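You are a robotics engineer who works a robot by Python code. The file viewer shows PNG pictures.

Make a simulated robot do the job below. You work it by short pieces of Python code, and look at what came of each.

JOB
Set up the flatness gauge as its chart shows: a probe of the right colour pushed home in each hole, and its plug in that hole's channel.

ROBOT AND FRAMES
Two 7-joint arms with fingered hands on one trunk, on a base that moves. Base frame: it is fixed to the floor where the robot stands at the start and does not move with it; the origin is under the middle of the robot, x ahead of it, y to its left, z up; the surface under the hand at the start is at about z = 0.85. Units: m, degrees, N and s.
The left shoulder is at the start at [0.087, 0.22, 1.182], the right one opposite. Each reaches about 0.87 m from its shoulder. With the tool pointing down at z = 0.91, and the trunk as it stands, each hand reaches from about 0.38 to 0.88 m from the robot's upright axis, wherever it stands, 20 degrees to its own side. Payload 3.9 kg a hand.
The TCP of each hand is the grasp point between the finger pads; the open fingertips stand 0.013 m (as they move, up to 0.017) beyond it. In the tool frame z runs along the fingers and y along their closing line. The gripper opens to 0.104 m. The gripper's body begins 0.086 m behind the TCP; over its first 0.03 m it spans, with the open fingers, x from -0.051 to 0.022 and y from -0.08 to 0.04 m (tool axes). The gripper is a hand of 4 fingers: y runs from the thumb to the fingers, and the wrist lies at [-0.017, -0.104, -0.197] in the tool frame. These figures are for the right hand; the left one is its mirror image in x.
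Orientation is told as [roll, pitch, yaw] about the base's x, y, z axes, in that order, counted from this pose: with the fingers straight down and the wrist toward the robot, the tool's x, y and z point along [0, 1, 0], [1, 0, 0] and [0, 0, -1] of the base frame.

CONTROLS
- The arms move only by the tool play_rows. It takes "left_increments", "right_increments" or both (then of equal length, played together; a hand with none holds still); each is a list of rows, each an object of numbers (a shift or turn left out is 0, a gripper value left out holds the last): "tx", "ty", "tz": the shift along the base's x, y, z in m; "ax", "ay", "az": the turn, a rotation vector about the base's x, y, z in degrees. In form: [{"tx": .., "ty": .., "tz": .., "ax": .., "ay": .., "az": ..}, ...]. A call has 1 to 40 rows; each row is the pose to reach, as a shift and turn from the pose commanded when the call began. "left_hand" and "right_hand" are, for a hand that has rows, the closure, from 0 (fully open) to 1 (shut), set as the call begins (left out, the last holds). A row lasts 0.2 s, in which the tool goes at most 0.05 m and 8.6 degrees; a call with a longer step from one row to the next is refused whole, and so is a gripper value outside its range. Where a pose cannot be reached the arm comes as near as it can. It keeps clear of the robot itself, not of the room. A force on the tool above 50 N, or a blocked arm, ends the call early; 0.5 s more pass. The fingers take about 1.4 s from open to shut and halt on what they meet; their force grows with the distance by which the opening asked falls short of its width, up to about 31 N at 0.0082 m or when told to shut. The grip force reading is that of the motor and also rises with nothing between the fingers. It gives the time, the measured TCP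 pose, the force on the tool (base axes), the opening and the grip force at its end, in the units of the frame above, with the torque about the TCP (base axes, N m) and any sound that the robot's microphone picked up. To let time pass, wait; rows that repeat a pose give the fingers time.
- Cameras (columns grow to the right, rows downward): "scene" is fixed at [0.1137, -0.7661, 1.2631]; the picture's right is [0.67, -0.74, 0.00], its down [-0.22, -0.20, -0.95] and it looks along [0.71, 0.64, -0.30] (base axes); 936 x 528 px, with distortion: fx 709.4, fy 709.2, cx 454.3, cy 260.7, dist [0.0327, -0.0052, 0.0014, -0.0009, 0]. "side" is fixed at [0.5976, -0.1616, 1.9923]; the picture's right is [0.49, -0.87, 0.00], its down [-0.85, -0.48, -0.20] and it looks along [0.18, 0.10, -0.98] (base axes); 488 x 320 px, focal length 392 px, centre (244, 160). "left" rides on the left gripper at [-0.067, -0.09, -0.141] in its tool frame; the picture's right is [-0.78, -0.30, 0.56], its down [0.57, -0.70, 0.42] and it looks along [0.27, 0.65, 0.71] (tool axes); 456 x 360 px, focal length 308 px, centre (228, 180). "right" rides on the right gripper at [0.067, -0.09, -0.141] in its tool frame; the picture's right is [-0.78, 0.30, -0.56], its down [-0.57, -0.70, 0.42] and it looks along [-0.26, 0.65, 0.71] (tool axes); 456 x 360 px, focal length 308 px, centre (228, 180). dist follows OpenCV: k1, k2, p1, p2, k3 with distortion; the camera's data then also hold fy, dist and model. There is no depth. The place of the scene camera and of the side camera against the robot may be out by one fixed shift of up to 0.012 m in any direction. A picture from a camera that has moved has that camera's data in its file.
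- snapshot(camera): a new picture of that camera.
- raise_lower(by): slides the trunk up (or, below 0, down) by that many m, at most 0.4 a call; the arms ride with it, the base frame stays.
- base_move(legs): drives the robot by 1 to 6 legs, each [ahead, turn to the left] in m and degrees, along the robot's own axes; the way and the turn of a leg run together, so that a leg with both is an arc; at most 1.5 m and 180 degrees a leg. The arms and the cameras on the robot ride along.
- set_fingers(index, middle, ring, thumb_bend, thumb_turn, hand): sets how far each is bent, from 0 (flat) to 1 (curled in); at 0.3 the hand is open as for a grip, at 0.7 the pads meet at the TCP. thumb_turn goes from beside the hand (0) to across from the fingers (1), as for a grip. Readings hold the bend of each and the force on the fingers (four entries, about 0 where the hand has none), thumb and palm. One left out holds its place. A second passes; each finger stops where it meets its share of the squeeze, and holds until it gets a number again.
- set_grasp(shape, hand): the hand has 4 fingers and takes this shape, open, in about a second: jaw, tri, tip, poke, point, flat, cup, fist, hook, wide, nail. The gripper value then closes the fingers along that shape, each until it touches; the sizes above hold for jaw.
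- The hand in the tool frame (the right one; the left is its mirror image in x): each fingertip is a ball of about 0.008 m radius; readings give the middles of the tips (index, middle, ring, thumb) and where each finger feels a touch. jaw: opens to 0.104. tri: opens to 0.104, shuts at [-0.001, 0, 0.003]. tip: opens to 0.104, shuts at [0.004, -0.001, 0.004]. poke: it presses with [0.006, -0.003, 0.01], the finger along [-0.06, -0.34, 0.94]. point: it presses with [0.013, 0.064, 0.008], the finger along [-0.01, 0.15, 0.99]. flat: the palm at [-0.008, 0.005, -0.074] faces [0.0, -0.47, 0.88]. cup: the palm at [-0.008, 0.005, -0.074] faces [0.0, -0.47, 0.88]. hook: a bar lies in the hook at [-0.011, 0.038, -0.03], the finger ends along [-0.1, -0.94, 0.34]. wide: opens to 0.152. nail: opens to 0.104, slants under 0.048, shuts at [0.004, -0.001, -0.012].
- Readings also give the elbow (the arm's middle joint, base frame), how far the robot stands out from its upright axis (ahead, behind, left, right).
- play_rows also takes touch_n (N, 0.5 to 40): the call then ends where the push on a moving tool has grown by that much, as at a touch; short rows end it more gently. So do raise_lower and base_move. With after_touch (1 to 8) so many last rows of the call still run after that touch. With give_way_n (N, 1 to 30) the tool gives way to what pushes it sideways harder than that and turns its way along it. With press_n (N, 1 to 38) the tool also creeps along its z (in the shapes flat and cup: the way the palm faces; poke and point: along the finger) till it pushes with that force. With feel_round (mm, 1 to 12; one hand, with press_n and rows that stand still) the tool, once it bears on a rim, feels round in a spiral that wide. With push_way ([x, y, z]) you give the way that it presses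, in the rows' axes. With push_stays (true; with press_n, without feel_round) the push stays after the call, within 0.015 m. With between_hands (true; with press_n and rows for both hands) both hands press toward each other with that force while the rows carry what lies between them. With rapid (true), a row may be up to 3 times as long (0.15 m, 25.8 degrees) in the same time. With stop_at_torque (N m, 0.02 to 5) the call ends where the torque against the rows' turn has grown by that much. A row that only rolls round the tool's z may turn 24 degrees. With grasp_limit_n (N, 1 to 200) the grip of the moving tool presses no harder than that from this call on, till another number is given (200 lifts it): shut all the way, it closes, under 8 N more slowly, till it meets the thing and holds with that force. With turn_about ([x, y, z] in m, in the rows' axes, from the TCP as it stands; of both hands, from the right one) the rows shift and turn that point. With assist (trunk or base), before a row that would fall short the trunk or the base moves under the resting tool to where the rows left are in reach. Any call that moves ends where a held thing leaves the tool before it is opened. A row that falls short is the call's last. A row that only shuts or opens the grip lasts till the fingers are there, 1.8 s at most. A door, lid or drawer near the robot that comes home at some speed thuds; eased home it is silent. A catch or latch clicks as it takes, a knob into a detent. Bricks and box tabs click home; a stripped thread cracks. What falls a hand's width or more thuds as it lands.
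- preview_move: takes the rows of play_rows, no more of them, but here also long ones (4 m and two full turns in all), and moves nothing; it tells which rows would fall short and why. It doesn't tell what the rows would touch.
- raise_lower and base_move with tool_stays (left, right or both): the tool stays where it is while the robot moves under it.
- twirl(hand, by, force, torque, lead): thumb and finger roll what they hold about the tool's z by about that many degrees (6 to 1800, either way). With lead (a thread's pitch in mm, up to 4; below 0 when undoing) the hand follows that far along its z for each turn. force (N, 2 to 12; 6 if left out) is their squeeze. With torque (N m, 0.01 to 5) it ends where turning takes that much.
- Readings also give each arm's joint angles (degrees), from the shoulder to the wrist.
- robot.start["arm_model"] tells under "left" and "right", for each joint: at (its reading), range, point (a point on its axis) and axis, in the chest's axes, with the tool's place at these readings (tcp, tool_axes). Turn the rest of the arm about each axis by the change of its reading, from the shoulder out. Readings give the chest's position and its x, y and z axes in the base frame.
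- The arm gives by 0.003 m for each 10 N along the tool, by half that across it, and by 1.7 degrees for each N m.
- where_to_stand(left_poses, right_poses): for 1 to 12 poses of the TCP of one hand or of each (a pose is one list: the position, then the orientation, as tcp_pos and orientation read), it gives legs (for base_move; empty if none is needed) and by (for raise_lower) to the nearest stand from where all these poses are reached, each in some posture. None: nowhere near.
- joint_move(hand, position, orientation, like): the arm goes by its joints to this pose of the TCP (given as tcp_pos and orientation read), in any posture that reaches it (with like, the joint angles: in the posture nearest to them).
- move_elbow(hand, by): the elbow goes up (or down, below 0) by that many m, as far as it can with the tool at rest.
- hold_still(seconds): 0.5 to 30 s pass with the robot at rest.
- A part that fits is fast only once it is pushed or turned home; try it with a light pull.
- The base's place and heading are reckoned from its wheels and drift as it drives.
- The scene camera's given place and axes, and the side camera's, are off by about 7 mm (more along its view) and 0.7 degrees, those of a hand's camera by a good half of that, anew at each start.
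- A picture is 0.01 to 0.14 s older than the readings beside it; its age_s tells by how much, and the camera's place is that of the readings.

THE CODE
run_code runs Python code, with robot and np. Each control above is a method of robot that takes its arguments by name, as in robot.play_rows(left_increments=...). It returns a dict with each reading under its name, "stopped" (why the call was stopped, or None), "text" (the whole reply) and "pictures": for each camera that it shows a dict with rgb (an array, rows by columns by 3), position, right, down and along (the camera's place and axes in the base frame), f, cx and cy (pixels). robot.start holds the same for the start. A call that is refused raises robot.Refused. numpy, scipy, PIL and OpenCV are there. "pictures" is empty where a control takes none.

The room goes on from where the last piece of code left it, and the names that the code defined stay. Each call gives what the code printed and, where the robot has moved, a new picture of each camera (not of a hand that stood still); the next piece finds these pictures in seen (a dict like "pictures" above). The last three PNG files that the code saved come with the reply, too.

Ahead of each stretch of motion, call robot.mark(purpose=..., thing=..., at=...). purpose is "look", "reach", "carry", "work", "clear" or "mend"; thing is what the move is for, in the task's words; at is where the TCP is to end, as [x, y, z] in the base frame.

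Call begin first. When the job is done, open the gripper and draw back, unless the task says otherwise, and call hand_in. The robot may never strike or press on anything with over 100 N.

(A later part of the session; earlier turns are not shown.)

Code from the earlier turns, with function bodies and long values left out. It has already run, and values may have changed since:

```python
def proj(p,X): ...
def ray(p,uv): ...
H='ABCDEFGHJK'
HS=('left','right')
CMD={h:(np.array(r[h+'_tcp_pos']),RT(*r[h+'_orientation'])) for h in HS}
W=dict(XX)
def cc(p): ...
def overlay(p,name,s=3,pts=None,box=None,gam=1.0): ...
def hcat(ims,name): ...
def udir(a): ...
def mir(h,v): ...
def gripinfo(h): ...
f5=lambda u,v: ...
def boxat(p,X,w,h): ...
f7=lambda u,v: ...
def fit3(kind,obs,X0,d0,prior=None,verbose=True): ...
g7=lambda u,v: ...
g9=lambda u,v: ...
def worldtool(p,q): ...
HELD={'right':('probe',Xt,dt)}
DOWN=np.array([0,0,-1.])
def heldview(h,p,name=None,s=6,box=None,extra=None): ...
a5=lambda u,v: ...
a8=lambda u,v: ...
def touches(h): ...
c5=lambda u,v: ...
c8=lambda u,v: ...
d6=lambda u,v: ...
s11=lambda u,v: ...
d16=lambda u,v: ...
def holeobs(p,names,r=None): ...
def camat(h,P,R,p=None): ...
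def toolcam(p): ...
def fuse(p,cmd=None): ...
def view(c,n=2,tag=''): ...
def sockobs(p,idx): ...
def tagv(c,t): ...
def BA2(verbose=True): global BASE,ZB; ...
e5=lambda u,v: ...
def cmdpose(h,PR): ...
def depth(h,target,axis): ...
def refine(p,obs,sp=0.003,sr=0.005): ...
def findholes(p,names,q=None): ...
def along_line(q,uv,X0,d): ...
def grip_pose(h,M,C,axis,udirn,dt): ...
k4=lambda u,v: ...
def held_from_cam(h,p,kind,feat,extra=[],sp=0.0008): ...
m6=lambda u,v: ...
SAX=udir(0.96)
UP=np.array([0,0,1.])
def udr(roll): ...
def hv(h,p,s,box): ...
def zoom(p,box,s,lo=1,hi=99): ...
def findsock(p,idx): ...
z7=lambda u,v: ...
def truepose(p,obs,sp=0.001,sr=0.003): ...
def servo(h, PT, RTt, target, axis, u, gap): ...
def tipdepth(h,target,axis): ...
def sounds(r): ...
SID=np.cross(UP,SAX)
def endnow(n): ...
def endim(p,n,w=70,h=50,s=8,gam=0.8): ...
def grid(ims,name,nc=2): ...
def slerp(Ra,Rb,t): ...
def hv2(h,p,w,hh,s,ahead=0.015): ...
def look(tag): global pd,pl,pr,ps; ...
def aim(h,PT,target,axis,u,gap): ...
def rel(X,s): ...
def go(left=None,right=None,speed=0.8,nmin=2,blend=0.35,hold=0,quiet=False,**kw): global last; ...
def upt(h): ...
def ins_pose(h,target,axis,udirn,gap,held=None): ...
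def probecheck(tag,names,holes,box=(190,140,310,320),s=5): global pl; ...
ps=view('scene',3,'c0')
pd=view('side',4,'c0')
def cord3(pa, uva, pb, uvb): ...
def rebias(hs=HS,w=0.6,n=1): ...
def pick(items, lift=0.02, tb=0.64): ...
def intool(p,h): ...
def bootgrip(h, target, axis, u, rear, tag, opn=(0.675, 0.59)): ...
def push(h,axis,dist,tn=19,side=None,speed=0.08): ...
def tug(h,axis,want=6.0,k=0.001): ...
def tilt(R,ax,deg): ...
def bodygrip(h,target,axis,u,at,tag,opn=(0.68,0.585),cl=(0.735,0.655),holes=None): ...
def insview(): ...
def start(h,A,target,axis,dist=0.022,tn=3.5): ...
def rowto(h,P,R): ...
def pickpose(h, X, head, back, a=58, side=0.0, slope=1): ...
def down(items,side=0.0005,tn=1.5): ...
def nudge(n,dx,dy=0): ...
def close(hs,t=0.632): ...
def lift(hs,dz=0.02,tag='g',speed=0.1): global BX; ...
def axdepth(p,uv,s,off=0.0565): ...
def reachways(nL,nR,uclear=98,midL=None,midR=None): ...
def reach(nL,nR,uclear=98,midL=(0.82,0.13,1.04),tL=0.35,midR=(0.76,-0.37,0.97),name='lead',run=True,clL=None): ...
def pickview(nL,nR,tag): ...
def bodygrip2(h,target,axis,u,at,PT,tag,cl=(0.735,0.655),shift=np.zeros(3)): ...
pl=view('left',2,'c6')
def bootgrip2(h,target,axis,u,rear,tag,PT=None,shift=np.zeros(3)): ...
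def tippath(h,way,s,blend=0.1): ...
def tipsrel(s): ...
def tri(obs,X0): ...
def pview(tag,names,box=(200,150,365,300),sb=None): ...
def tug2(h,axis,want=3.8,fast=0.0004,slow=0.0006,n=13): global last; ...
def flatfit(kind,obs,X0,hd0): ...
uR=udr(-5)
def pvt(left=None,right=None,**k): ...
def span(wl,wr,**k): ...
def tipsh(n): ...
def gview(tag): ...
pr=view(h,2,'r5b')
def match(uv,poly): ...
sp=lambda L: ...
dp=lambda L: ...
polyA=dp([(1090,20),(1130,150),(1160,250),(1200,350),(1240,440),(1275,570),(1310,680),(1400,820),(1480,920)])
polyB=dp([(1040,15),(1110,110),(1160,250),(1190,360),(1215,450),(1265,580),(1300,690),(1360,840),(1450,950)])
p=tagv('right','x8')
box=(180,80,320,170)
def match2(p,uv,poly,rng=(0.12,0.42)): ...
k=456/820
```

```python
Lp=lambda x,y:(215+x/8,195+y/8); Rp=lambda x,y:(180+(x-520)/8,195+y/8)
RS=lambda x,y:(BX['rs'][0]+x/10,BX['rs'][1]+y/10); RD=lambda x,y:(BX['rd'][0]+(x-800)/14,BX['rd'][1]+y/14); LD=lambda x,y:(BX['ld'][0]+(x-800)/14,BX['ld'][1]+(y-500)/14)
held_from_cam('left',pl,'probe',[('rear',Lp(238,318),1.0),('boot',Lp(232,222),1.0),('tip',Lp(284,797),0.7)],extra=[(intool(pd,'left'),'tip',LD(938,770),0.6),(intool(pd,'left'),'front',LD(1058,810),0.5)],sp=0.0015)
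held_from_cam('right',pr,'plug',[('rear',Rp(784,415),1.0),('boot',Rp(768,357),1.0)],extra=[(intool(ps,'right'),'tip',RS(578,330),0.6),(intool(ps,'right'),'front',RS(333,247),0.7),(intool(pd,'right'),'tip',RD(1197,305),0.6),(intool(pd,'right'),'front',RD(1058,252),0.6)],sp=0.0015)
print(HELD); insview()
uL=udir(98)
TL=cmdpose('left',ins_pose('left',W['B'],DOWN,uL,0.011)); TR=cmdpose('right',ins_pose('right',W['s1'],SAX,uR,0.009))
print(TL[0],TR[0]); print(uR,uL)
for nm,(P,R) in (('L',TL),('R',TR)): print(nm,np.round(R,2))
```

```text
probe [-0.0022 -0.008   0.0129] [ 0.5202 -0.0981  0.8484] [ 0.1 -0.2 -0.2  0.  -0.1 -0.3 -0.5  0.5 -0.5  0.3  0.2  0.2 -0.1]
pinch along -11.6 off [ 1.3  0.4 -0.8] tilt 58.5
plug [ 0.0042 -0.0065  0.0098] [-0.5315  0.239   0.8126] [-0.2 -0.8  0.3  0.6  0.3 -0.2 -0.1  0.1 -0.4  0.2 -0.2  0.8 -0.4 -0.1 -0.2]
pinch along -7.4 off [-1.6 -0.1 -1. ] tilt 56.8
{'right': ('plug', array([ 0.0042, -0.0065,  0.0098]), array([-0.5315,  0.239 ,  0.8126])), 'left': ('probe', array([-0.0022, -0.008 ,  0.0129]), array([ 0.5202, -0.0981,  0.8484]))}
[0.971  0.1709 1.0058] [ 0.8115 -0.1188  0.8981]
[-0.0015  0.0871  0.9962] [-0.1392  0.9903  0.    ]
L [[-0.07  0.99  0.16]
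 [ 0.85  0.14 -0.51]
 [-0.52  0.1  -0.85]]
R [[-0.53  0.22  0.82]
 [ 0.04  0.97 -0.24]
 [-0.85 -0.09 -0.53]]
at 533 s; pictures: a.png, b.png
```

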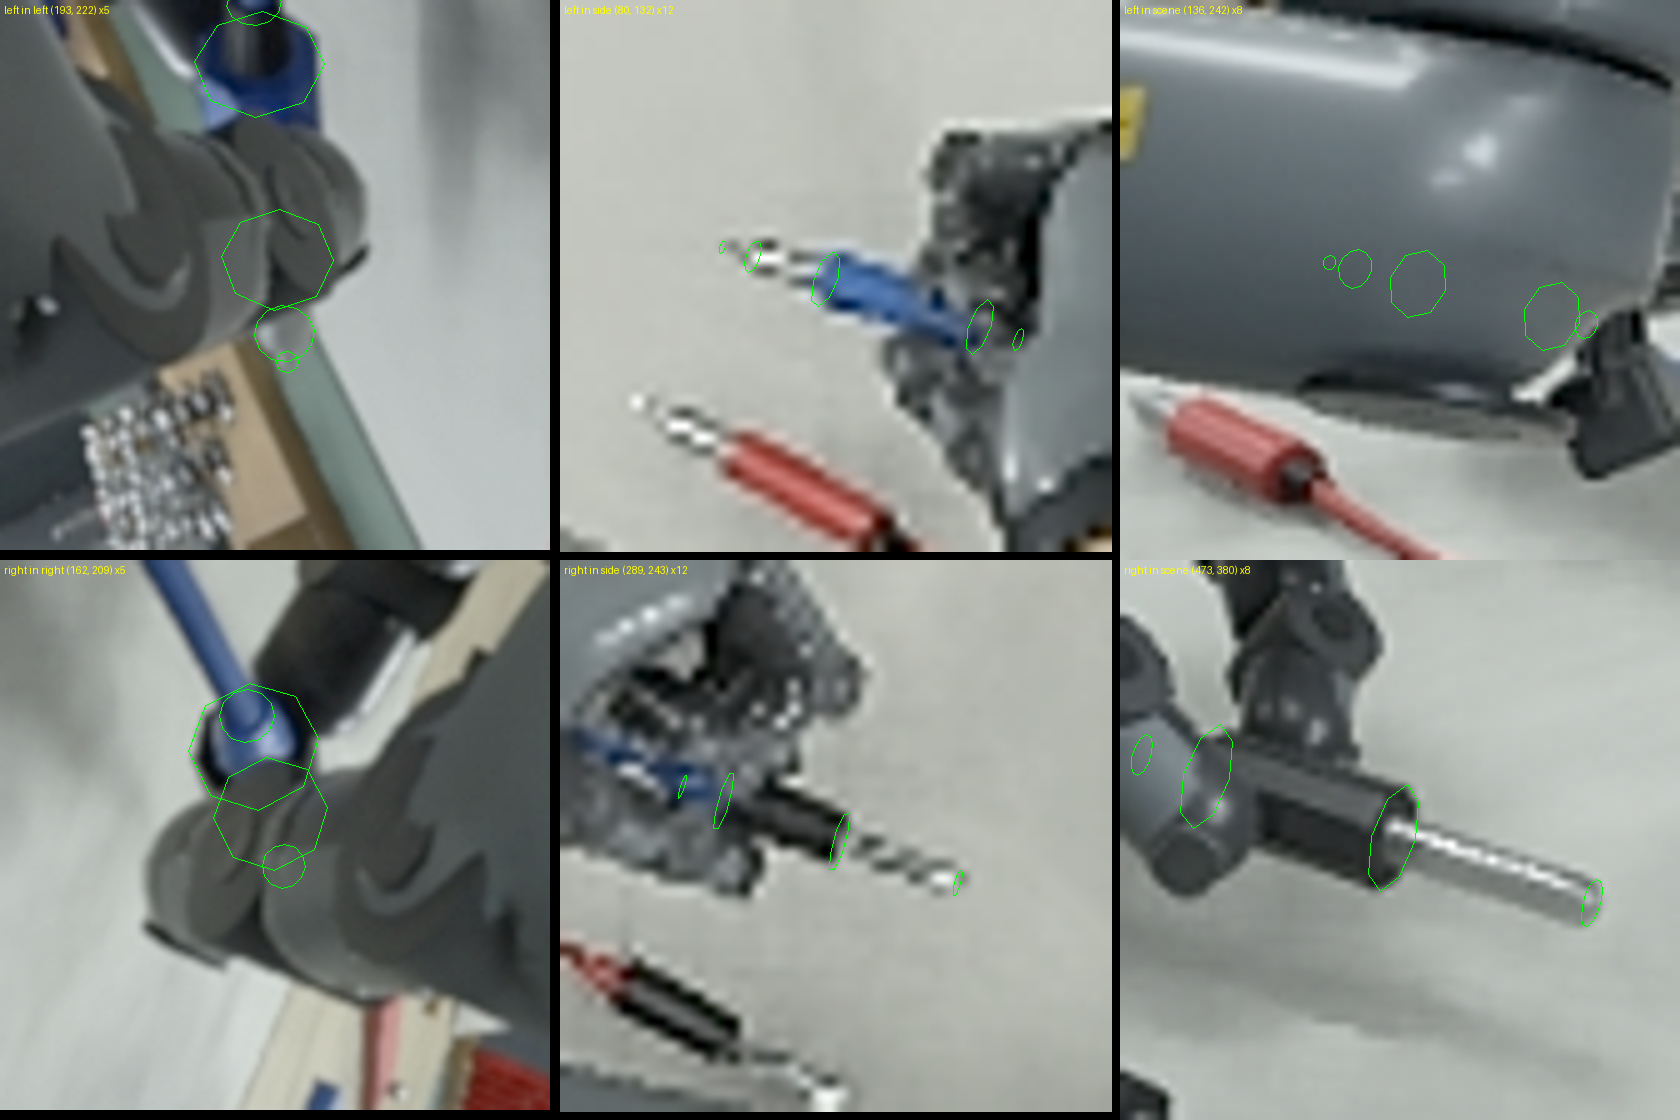

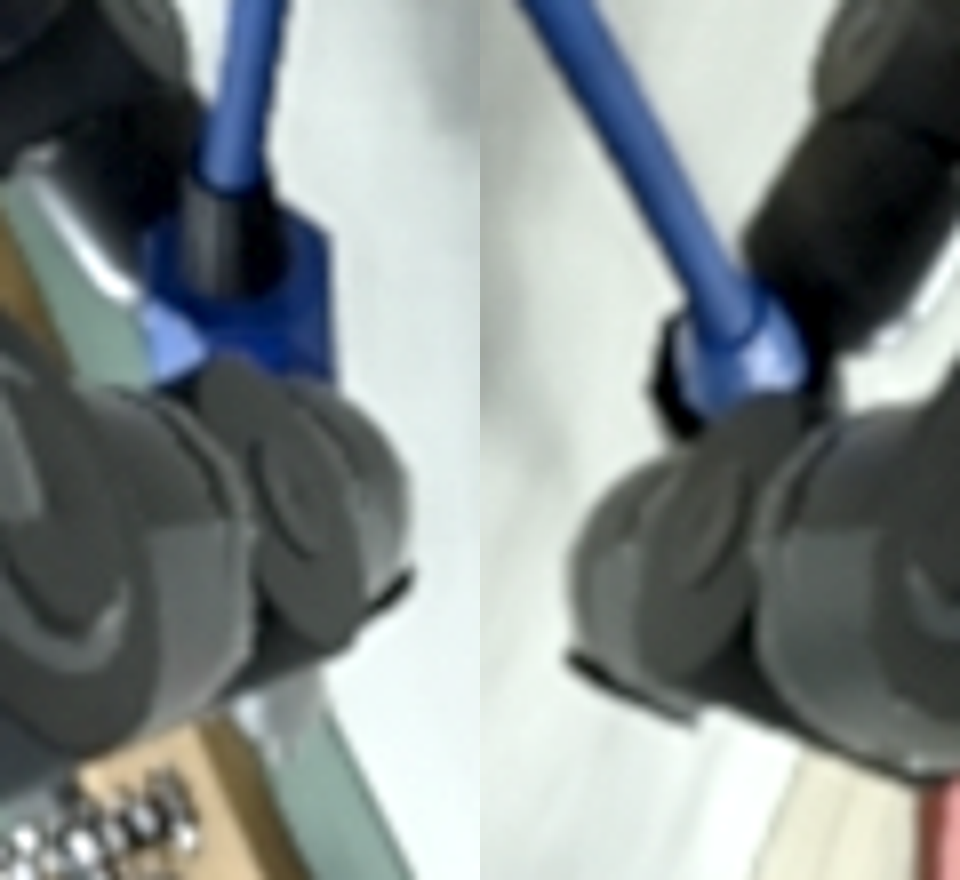

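```python
Pl,Rl=CMD['left']; Pr,Rr=CMD['right']
wl=[(Pl+np.array([0.01,-0.012,0.06]),Rl),(np.array([0.76,0.18,1.055]),slerp(Rl,TL[1],0.4)),(np.array([0.885,0.175,1.09]),slerp(Rl,TL[1],0.85)),(TL[0]+UP*0.05+np.array([-0.005,0,0]),TL[1]),TL]
wr=[(Pr+np.array([0.008,0.012,0.055]),Rr),(np.array([0.70,-0.24,0.985]),slerp(Rr,TR[1],0.45)),(TR[0]-SAX*0.035+UP*0.05-SID*0.008,slerp(Rr,TR[1],0.95)),(TR[0]-SAX*0.028+UP*0.006,TR[1]),TR]
print(pvt(left=wl,right=wr,speed=0.6)); span(wl,wr,speed=0.6)
```

```text
(23, 'every row is in reach')
[0.612 0.266 0.875] [ 0.612 -0.326  0.876] 0.593
[0.614 0.263 0.89 ] [ 0.614 -0.324  0.888] 0.587
[0.62  0.257 0.917] [ 0.618 -0.318  0.912] 0.575
[0.633 0.246 0.942] [ 0.626 -0.307  0.933] 0.553
[0.651 0.232 0.961] [ 0.635 -0.296  0.941] 0.529
[0.671 0.218 0.977] [ 0.644 -0.286  0.946] 0.505
[0.69  0.204 0.993] [ 0.652 -0.276  0.952] 0.483
[0.709 0.19  1.01 ] [ 0.661 -0.265  0.957] 0.461
[0.728 0.177 1.026] [ 0.67  -0.255  0.963] 0.440
[0.746 0.164 1.041] [ 0.679 -0.245  0.968] 0.421
[0.764 0.157 1.053] [ 0.688 -0.235  0.973] 0.407
[0.78  0.155 1.061] [ 0.696 -0.225  0.974] 0.398
[0.795 0.155 1.067] [ 0.705 -0.215  0.971] 0.392
[0.81  0.155 1.073] [ 0.713 -0.204  0.967] 0.387
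[0.826 0.155 1.079] [ 0.721 -0.194  0.963] 0.382
[0.841 0.156 1.085] [ 0.729 -0.183  0.959] 0.378
[0.856 0.156 1.09 ] [ 0.737 -0.172  0.955] 0.375
[0.872 0.157 1.095] [ 0.746 -0.162  0.951] 0.372
[0.893 0.157 1.094] [ 0.754 -0.151  0.947] 0.369
[0.919 0.158 1.085] [ 0.763 -0.141  0.942] 0.366
[0.944 0.158 1.073] [ 0.771 -0.131  0.926] 0.368
[0.962 0.158 1.051] [ 0.783 -0.127  0.904] 0.367
[0.966 0.158 1.029] [ 0.796 -0.125  0.892] 0.357
[0.967 0.158 1.018] [ 0.806 -0.125  0.89 ] 0.350
at 533 s; pictures: scene, side
```

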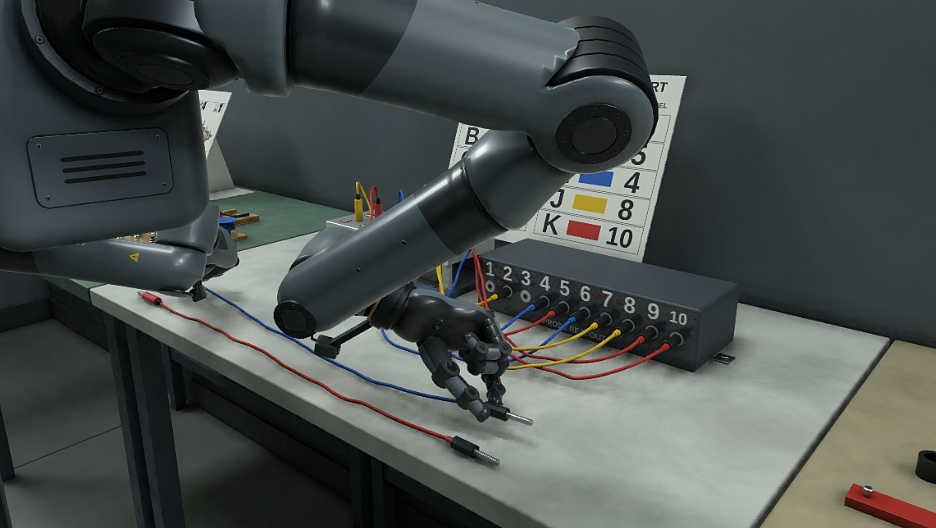

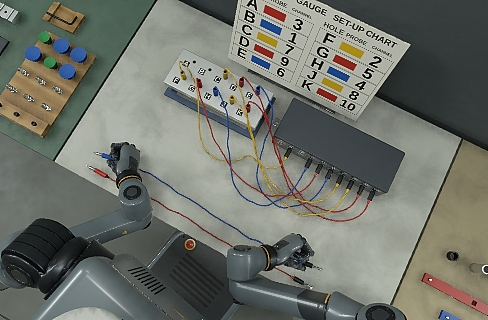

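```python
robot.mark(purpose='carry',thing='blue lead to hole B and channel 1',at=[float(x) for x in TL[0]])
wl=[(Pl+np.array([0.01,-0.012,0.06]),Rl),(np.array([0.76,0.18,1.055]),slerp(Rl,TL[1],0.4)),(np.array([0.885,0.175,1.09]),slerp(Rl,TL[1],0.85)),(TL[0]+UP*0.06+np.array([-0.008,0,0]),TL[1]),(TL[0]+UP*0.028,TL[1])]
wr=[(Pr+np.array([0.008,0.012,0.055]),Rr),(np.array([0.70,-0.24,0.985]),slerp(Rr,TR[1],0.45)),(TR[0]-SAX*0.04+UP*0.05-SID*0.008,slerp(Rr,TR[1],0.95)),(TR[0]-SAX*0.031+UP*0.006,TR[1])]
r=go(left=wl,right=wr,speed=0.6)
if not r['stopped']:
    r=go(left=[(TL[0]+UP*0.012,TL[1]),TL],right=[(TR[0]-SAX*0.02+UP*0.0005,TR[1]),TR],speed=0.2)
for h in HS: gripinfo(h); print(r[h+'_finger forces'])
rebias(); look('B1'); insview()
```

```text
t 537.9 stopped: None
left tcp [0.974, 0.1676, 1.0268] [-31.8, -5.8, 6.8] F [0.3, -0.2, -1.2] T [0.01, 0.0, 0.01] w 0.0093 ff 10.3 q [19, 14, 21, 106, 31, -80, 19]
right tcp [0.7942, -0.1165, 0.9035] [-56.0, 5.2, 76.8] F [-0.1, 0.0, 0.8] T [0.0, 0.0, -0.03] w 0.0097 ff 6.9 q [87, 38, -128, 113, -22, -52, 61]
t 539.3 stopped: None
left tcp [0.9736, 0.1686, 0.9978] [-31.8, -5.9, 6.9] F [0.7, 0.3, -1.0] T [0.01, -0.01, 0.0] w 0.0093 ff 10.7 q [17, 12, 20, 104, 31, -77, 17]
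right tcp [0.8259, -0.116, 0.8978] [-56.0, 5.2, 76.8] F [-0.7, 0.6, -0.4] T [-0.04, -0.02, 0.03] w 0.0097 ff 7.4 q [86, 37, -126, 107, -22, -47, 62]
left pinch centre [-0.0069 -0.0073  0.0022] line [0.0082 0.9989 0.0452] contacts [([-0.9, -3.4, 0.1], 15), ([0.0, 6.7, 1.2], 8)]
[10.1, 0.0, 0.0, 0.1, 10.3, 0.0]
right pinch centre [ 0.0069 -0.0088  0.0024] line [-0.0041  0.9817 -0.1905] contacts [([1.6, -5.2, 0.8], 17), ([0.0, 6.2, -0.6], 5)]
[7.5, 0.0, 0.0, 0.0, 7.5, 0.0]
left err-bias [ 0.4  1.4 -0.8]
right err-bias [ 0.6 -0.1 -0.4]
at 539 s; pictures: scene, right, left, side, a.png, b.png
```

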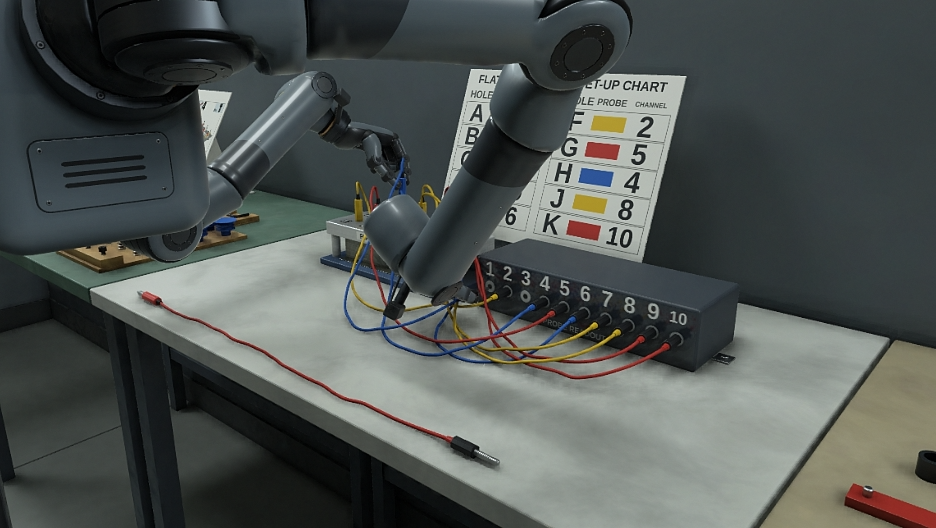

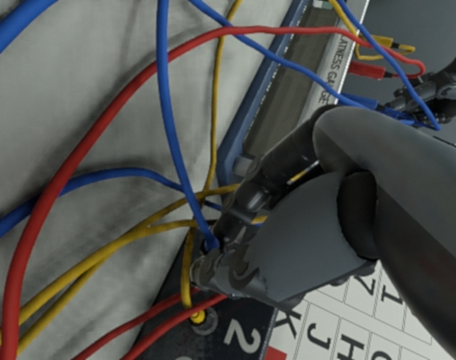

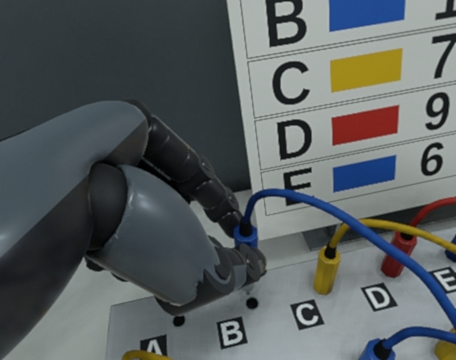

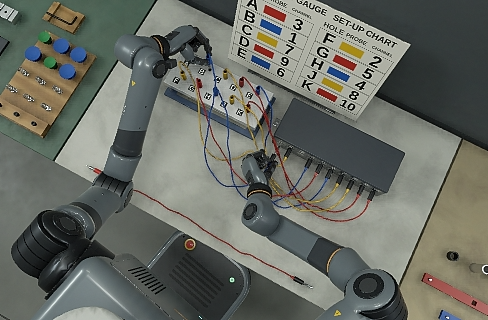

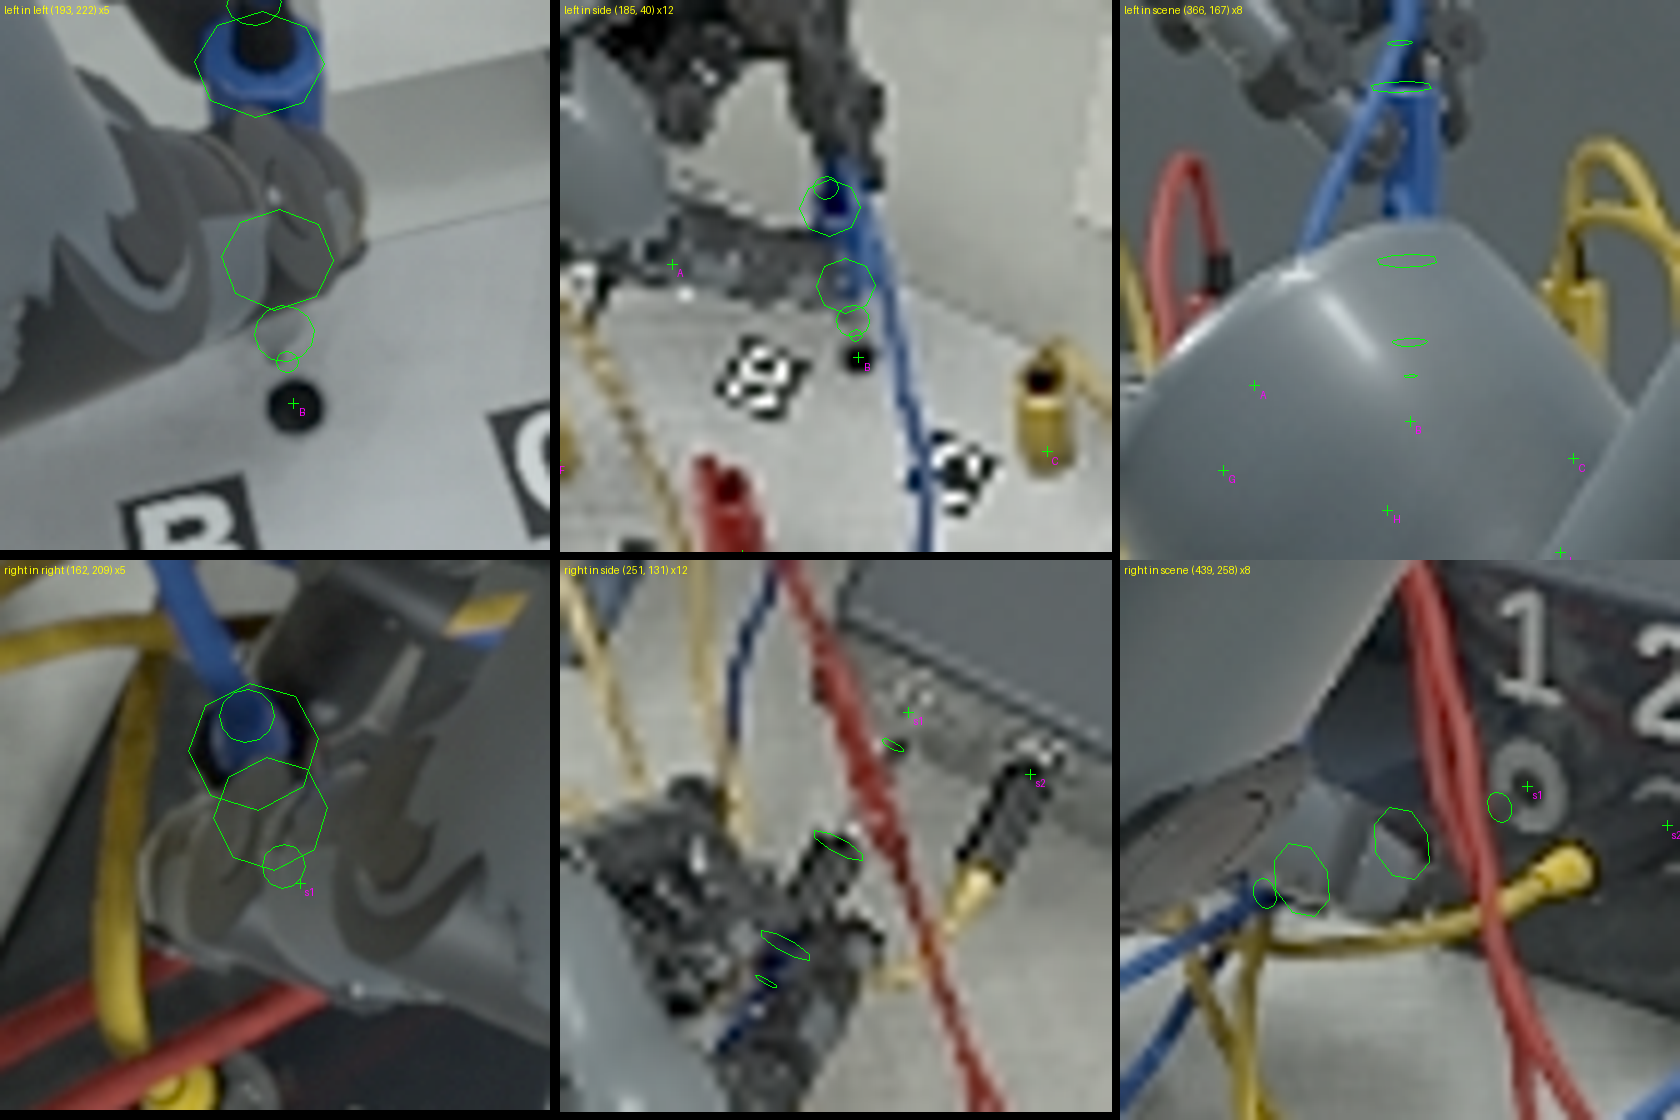

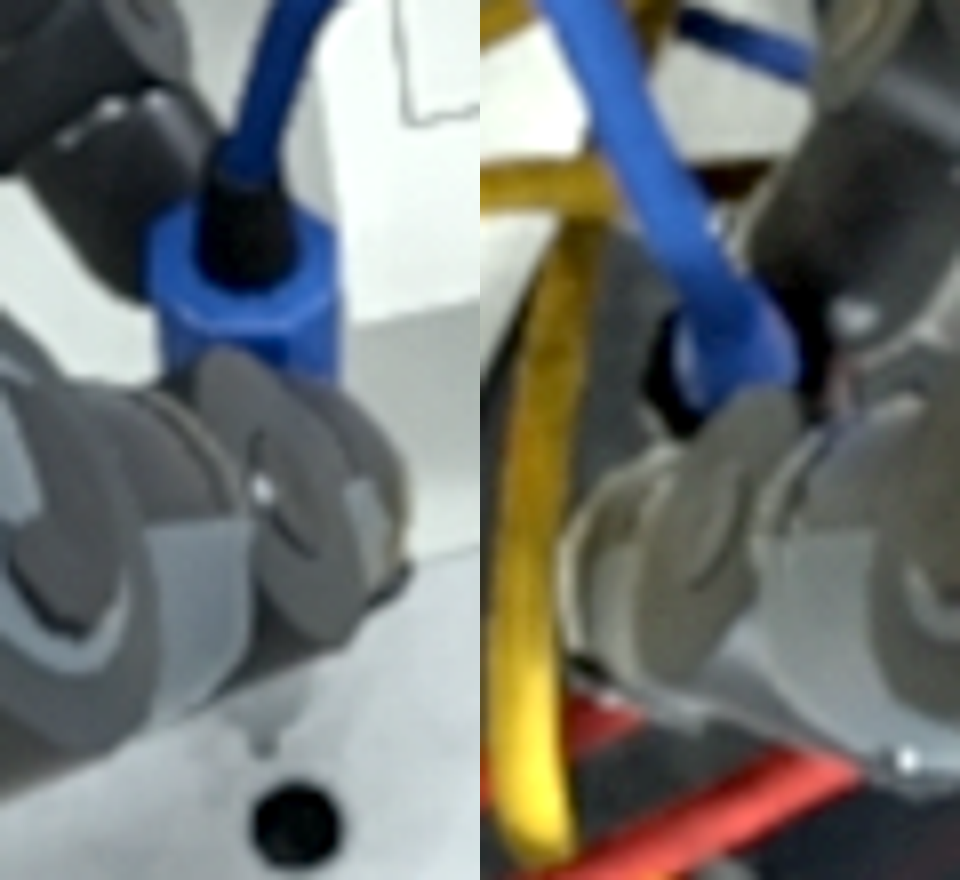

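```python
Lq=lambda x,y:(215+x/8,200+y/8); Rq=lambda x,y:(180+(x-480)/8,200+y/8)
held_from_cam('left',pl,'probe',[('rear',Lq(241,266),0.6),('boot',Lq(251,178),1.0),('tip',Lq(262,750),0.5)],extra=[(intool(ps,'left'),'rear',(402.2,178.5),0.6)],sp=0.0015)
o=findholes(pl,'AB'); print(o,{k:proj(cc(pl),W[k]) for k in o}); PTl=truepose(pl,o)
A=aim('left',PTl,W['B'],DOWN,uL,0.003)
ps5=view('scene',5,'B1b'); pd5=view('side',5,'B1b')
hcat([overlay(ps5,None,20,pts={},box=(465,270,505,305),gam=0.5),overlay(pd5,None,24,pts={},box=(262,138,292,167),gam=0.9)],'a.png')
```

```text
probe [-0.0017 -0.0068  0.0139] [ 0.5492 -0.0935  0.8305] [ 0.8  0.5 -1.2 -0.6 -0.1 -0.  -0.3 -0.2  0.5 -0.6 -0.4]
pinch along -12.5 off [ 1.7 -0.9 -1.2] tilt 56.5
{'A': array([178.4411, 318.5204]), 'B': array([252.03  , 303.2949])} {'A': array([[178.8304, 319.3946]]), 'B': array([[251.7712, 302.605 ]])}
refine [ 0.   0.2  0.4 -0.  -2.4 -6.1] res 2.2
left tip gap 9.1 off [2.5 2.  0. ] axis err 1.7 move [-2.4 -0.3 -6.4] true-cmd [ 3.1 -3.  -8.2]
at 539 s; pictures: a.png
```

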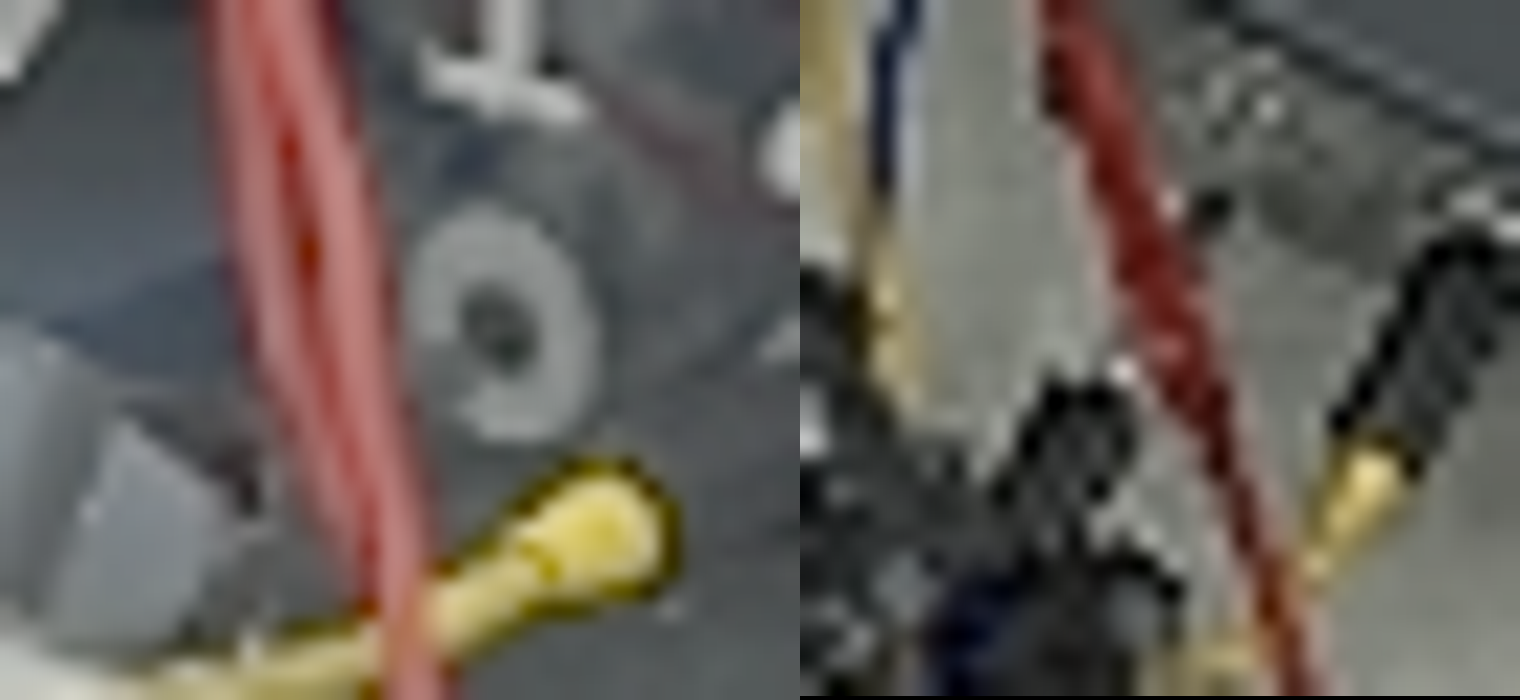

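```python
overlay(pl,'a.png',9,pts={k:W[k] for k in H},box=(160,215,345,345),gam=0.9)
PTl=truepose(pl,{'B':o['B']}); A=aim('left',PTl,W['B'],DOWN,uL,0.003)
A0=aim('left',tagv('left','B1')['pose'],W['B'],DOWN,uL,0.003)
```

```text
refine [-0.1 -0.3  0.1  0.6 -0.2  0. ] res 0.0
left tip gap 9.7 off [2.7 2.1 0. ] axis err 1.8 move [-2.5 -0.2 -7. ] true-cmd [ 3.3 -3.2 -7.6]
left tip gap 9.5 off [2.2 2.  0. ] axis err 1.8 move [-2.1 -0.1 -6.8] true-cmd [ 2.9 -3.2 -7.8]
at 539 s; pictures: a.png
```

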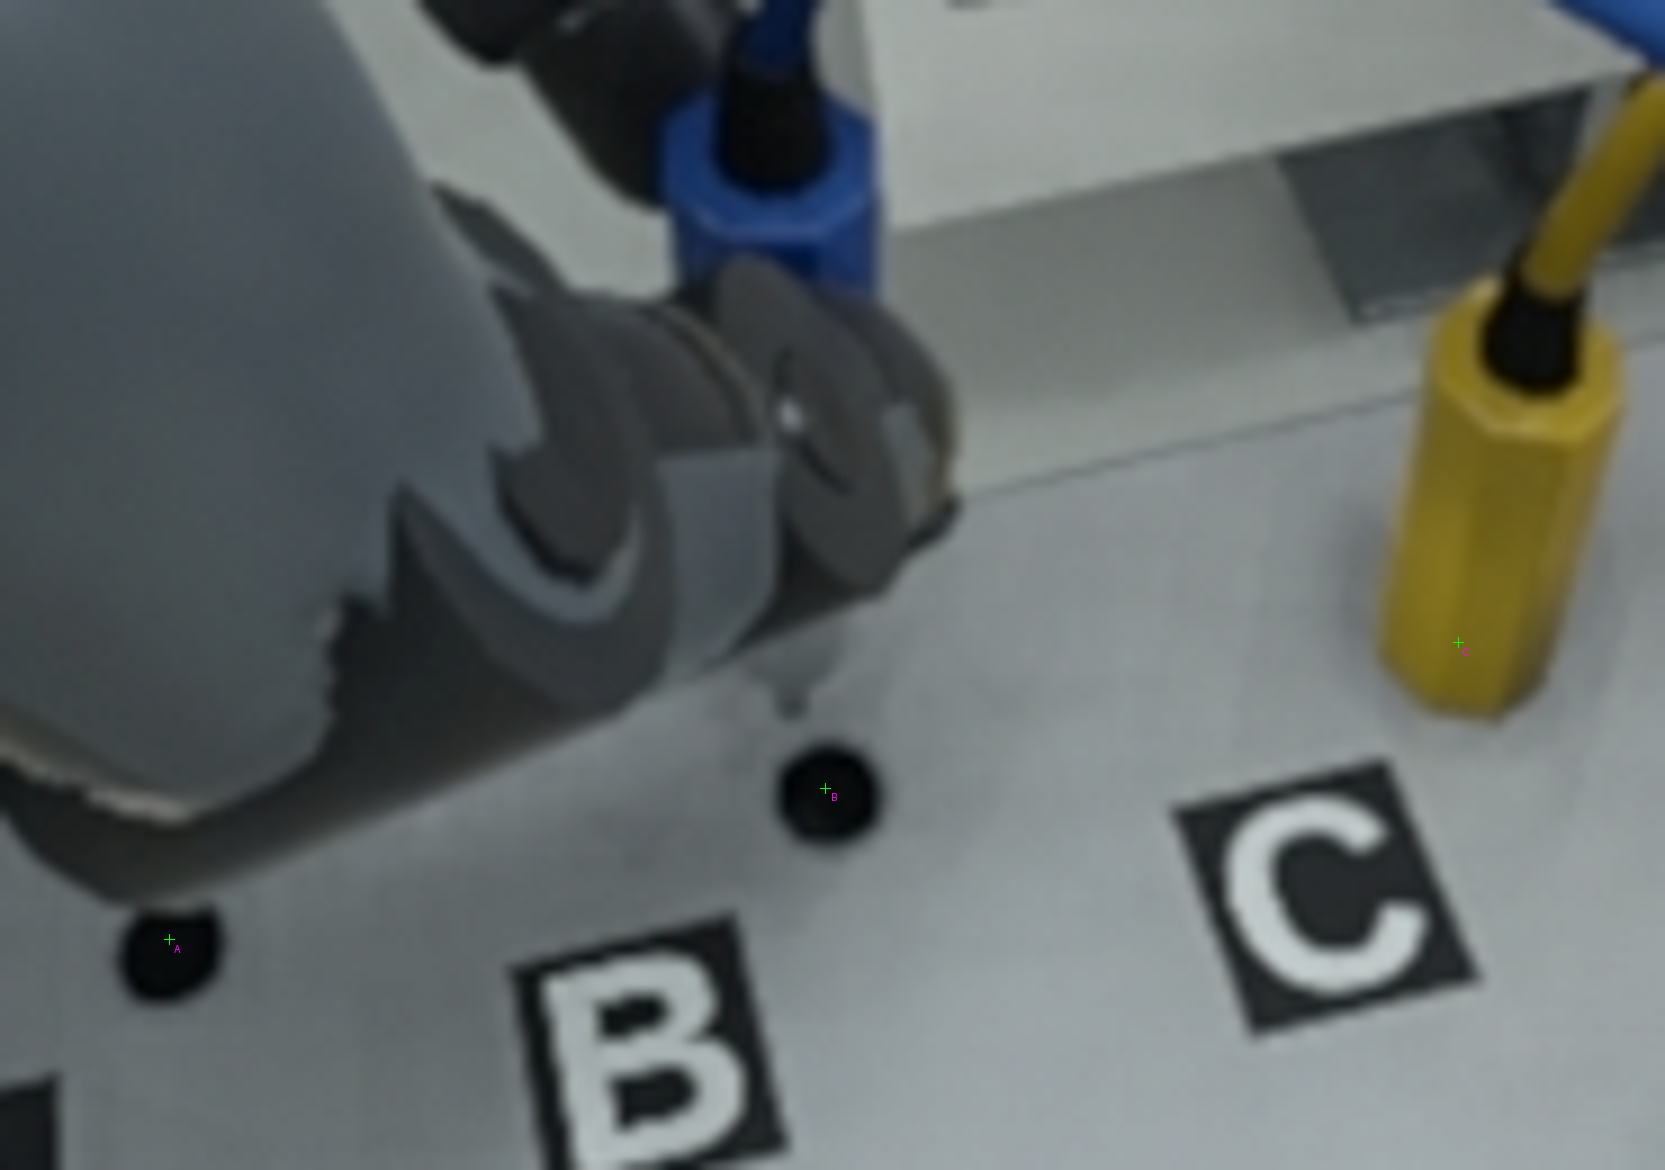

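```python
robot.mark(purpose='work',thing='blue probe into hole B',at=[float(x) for x in A[0]-UP*0.03])
A=(A[0]+np.array([0.0003,0,0]),A[1])
r=start('left',A,W['B'],DOWN,dist=0.025,tn=5)
look('B2'); insview()
```

```text
t 541.3 stopped: None
left tcp [0.9722, 0.1665, 0.9675] [-33.4, -5.3, 7.9] F [0.9, 0.9, 3.1] T [0.0, -0.01, 0.0] w 0.0093 ff 10.4 q [13, 13, 18, 102, 33, -71, 18]
tip in by 20.8 mm, off [ 0.3 -0.9  0. ]
[10.6, 0.0, 0.0, 0.0, 10.7, 0.0]
left pinch centre [-0.0069 -0.0073  0.0022] line [0.0082 0.9989 0.0452] contacts [([-1.5, -4.8, 0.3], 18), ([-1.3, 6.7, 0.8], 12)]
at 541 s; pictures: scene, left, side, a.png, b.png
```

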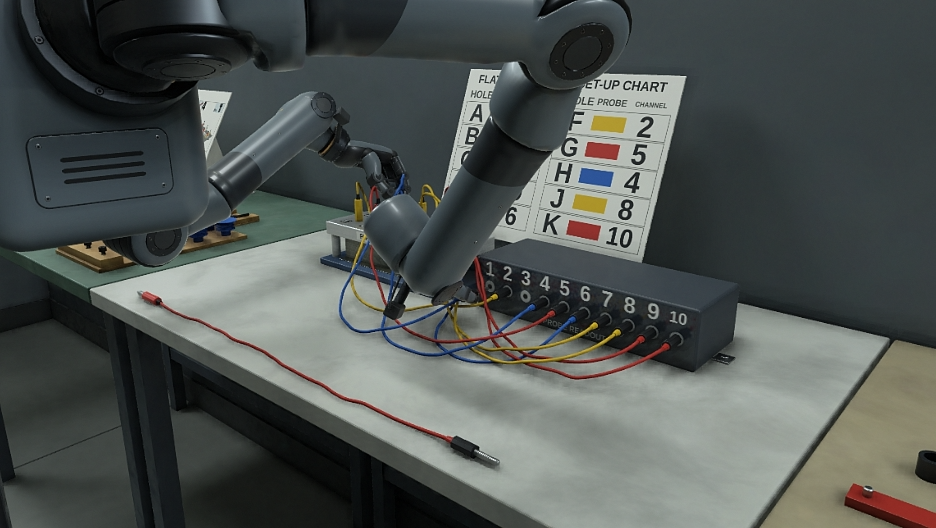

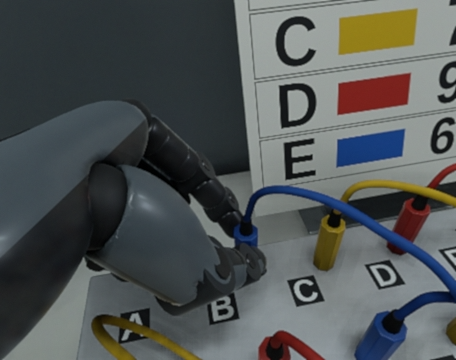

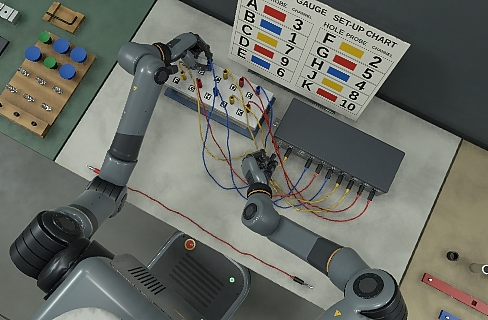

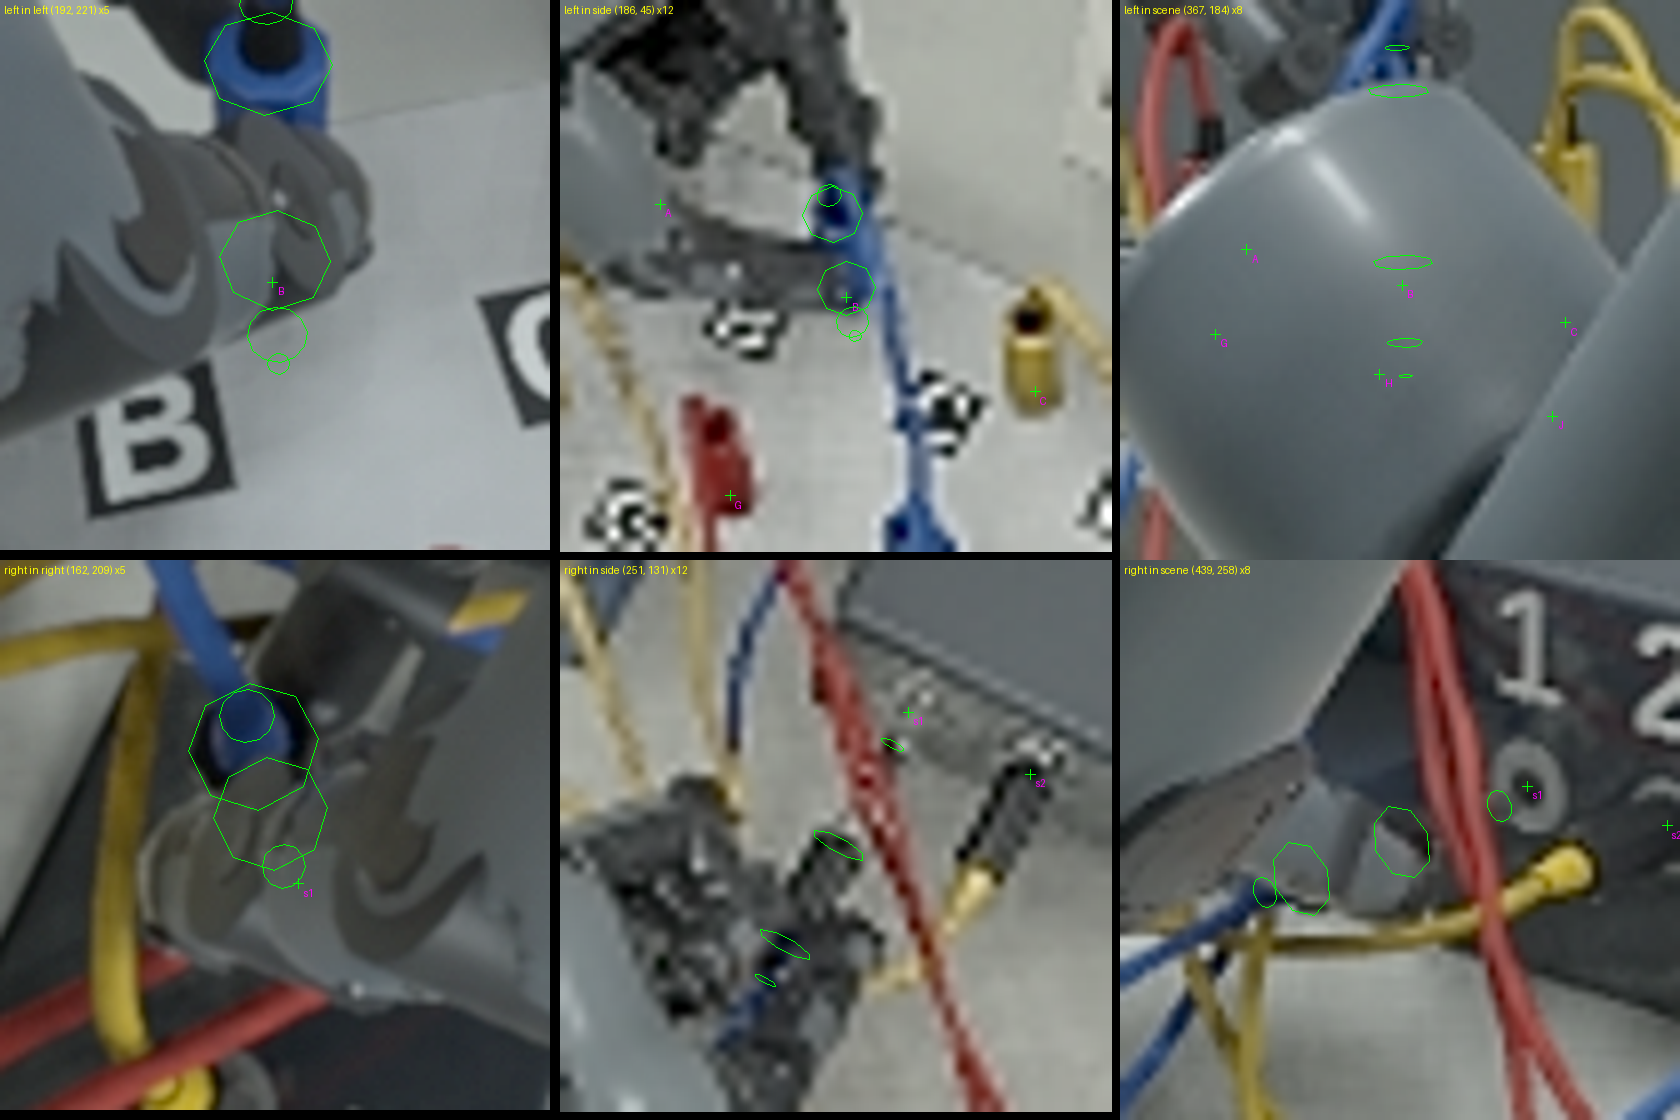

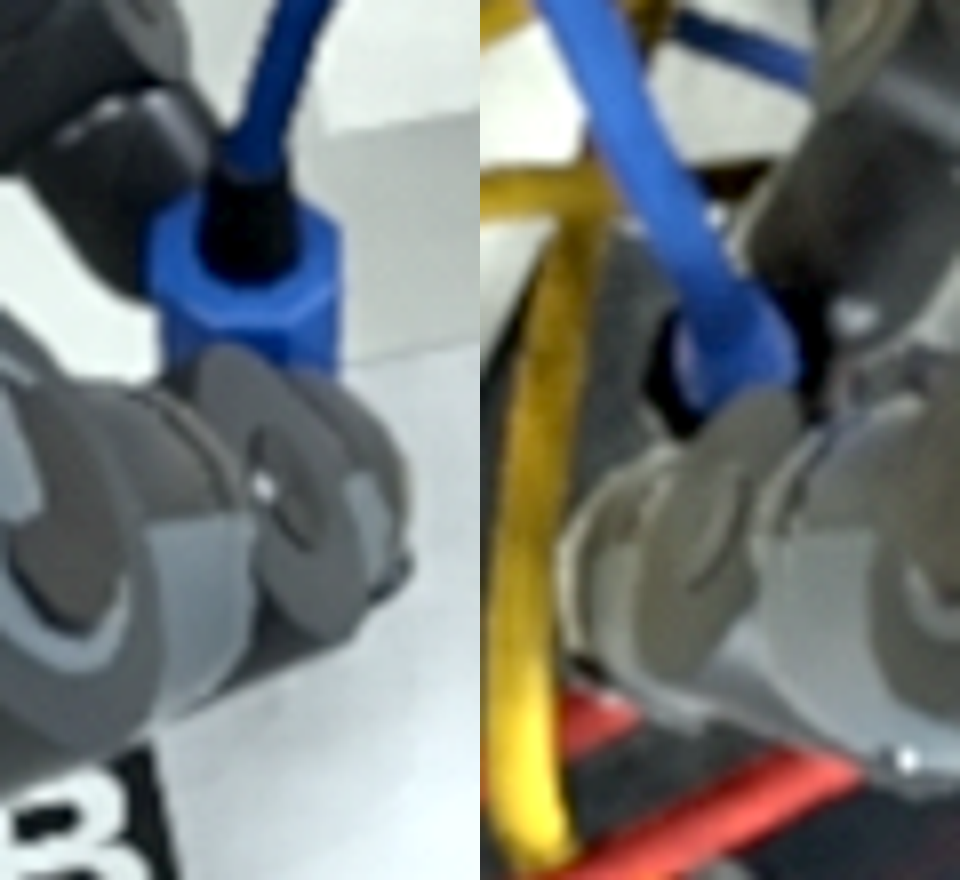

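```python
r=push('left',DOWN,0.018,tn=12,side=-uL*0.0012); depth('left',W['B'],DOWN)
```

```text
t 543.0 stopped: None
left tcp [0.9705, 0.1673, 0.9574] [-33.7, -5.6, 8.0] F [-3.7, 2.4, 11.5] T [-0.13, 0.05, -0.01] w 0.0092 ff 12.3 q [13, 13, 18, 101, 33, -69, 17]
  | heard: snap
[11.6, 0.0, 0.1, 0.0, 13.9, 0.0] cmd [  0.2  -1.2 -18. ] moved [ -1.7   0.8 -10.1]
left pinch centre [-0.0077 -0.006   0.0022] line [0.0965 0.9948 0.0336] contacts [([-1.0, -3.9, 0.5], 13), ([-0.5, 5.1, 0.2], 11)]
tip in by 30.8 mm, off [-1.1 -0.4  0. ]
at 543 s; pictures: scene, left, side
```

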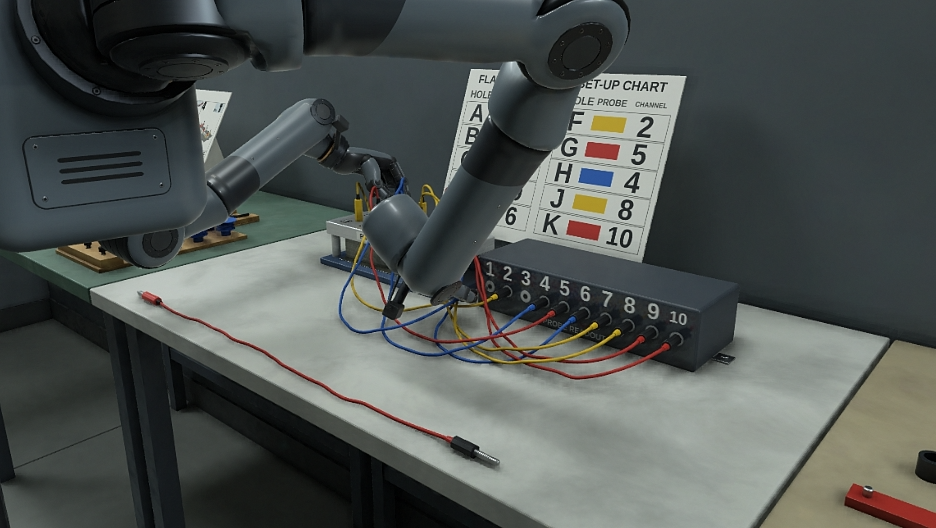

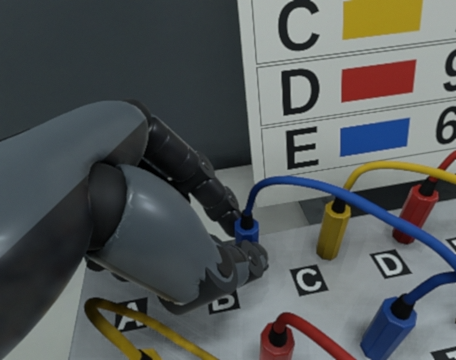

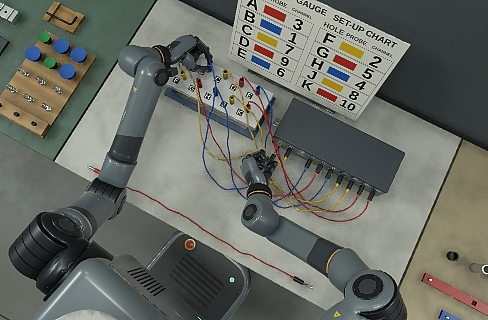

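```python
robot.mark(purpose='work',thing='blue probe in hole B, light pull',at=[float(x) for x in CMD['left'][0]+UP*0.009])
r=tug2('left',DOWN,want=2.1); depth('left',W['B'],DOWN)
```

```text
t 545.8 stopped: stopped in row 12 (left hand): the force on the tool changed by as much as was asked; the commanded pose now lies on the row's line, as far along as the tool got
left tcp [0.9704, 0.1677, 0.958] [-33.5, -5.2, 8.0] F [-1.1, 1.3, -0.1] T [-0.02, -0.01, -0.02] w 0.009 ff 10.7 q [13, 13, 18, 101, 33, -70, 17]
push was 11.5 moved [-0.1  0.4  0.6] [10.7, 0.0, 0.0, 0.0, 10.9, 0.0]
left pinch centre [-0.0078 -0.0053  0.0024] line [0.0259 0.9933 0.1123] contacts [([-0.1, -4.1, -0.3], 2), ([-0.8, 5.0, 2.1], 19)]
tip in by 30.2 mm, off [-1.6  0.1  0. ]
at 546 s; pictures: scene, side
```

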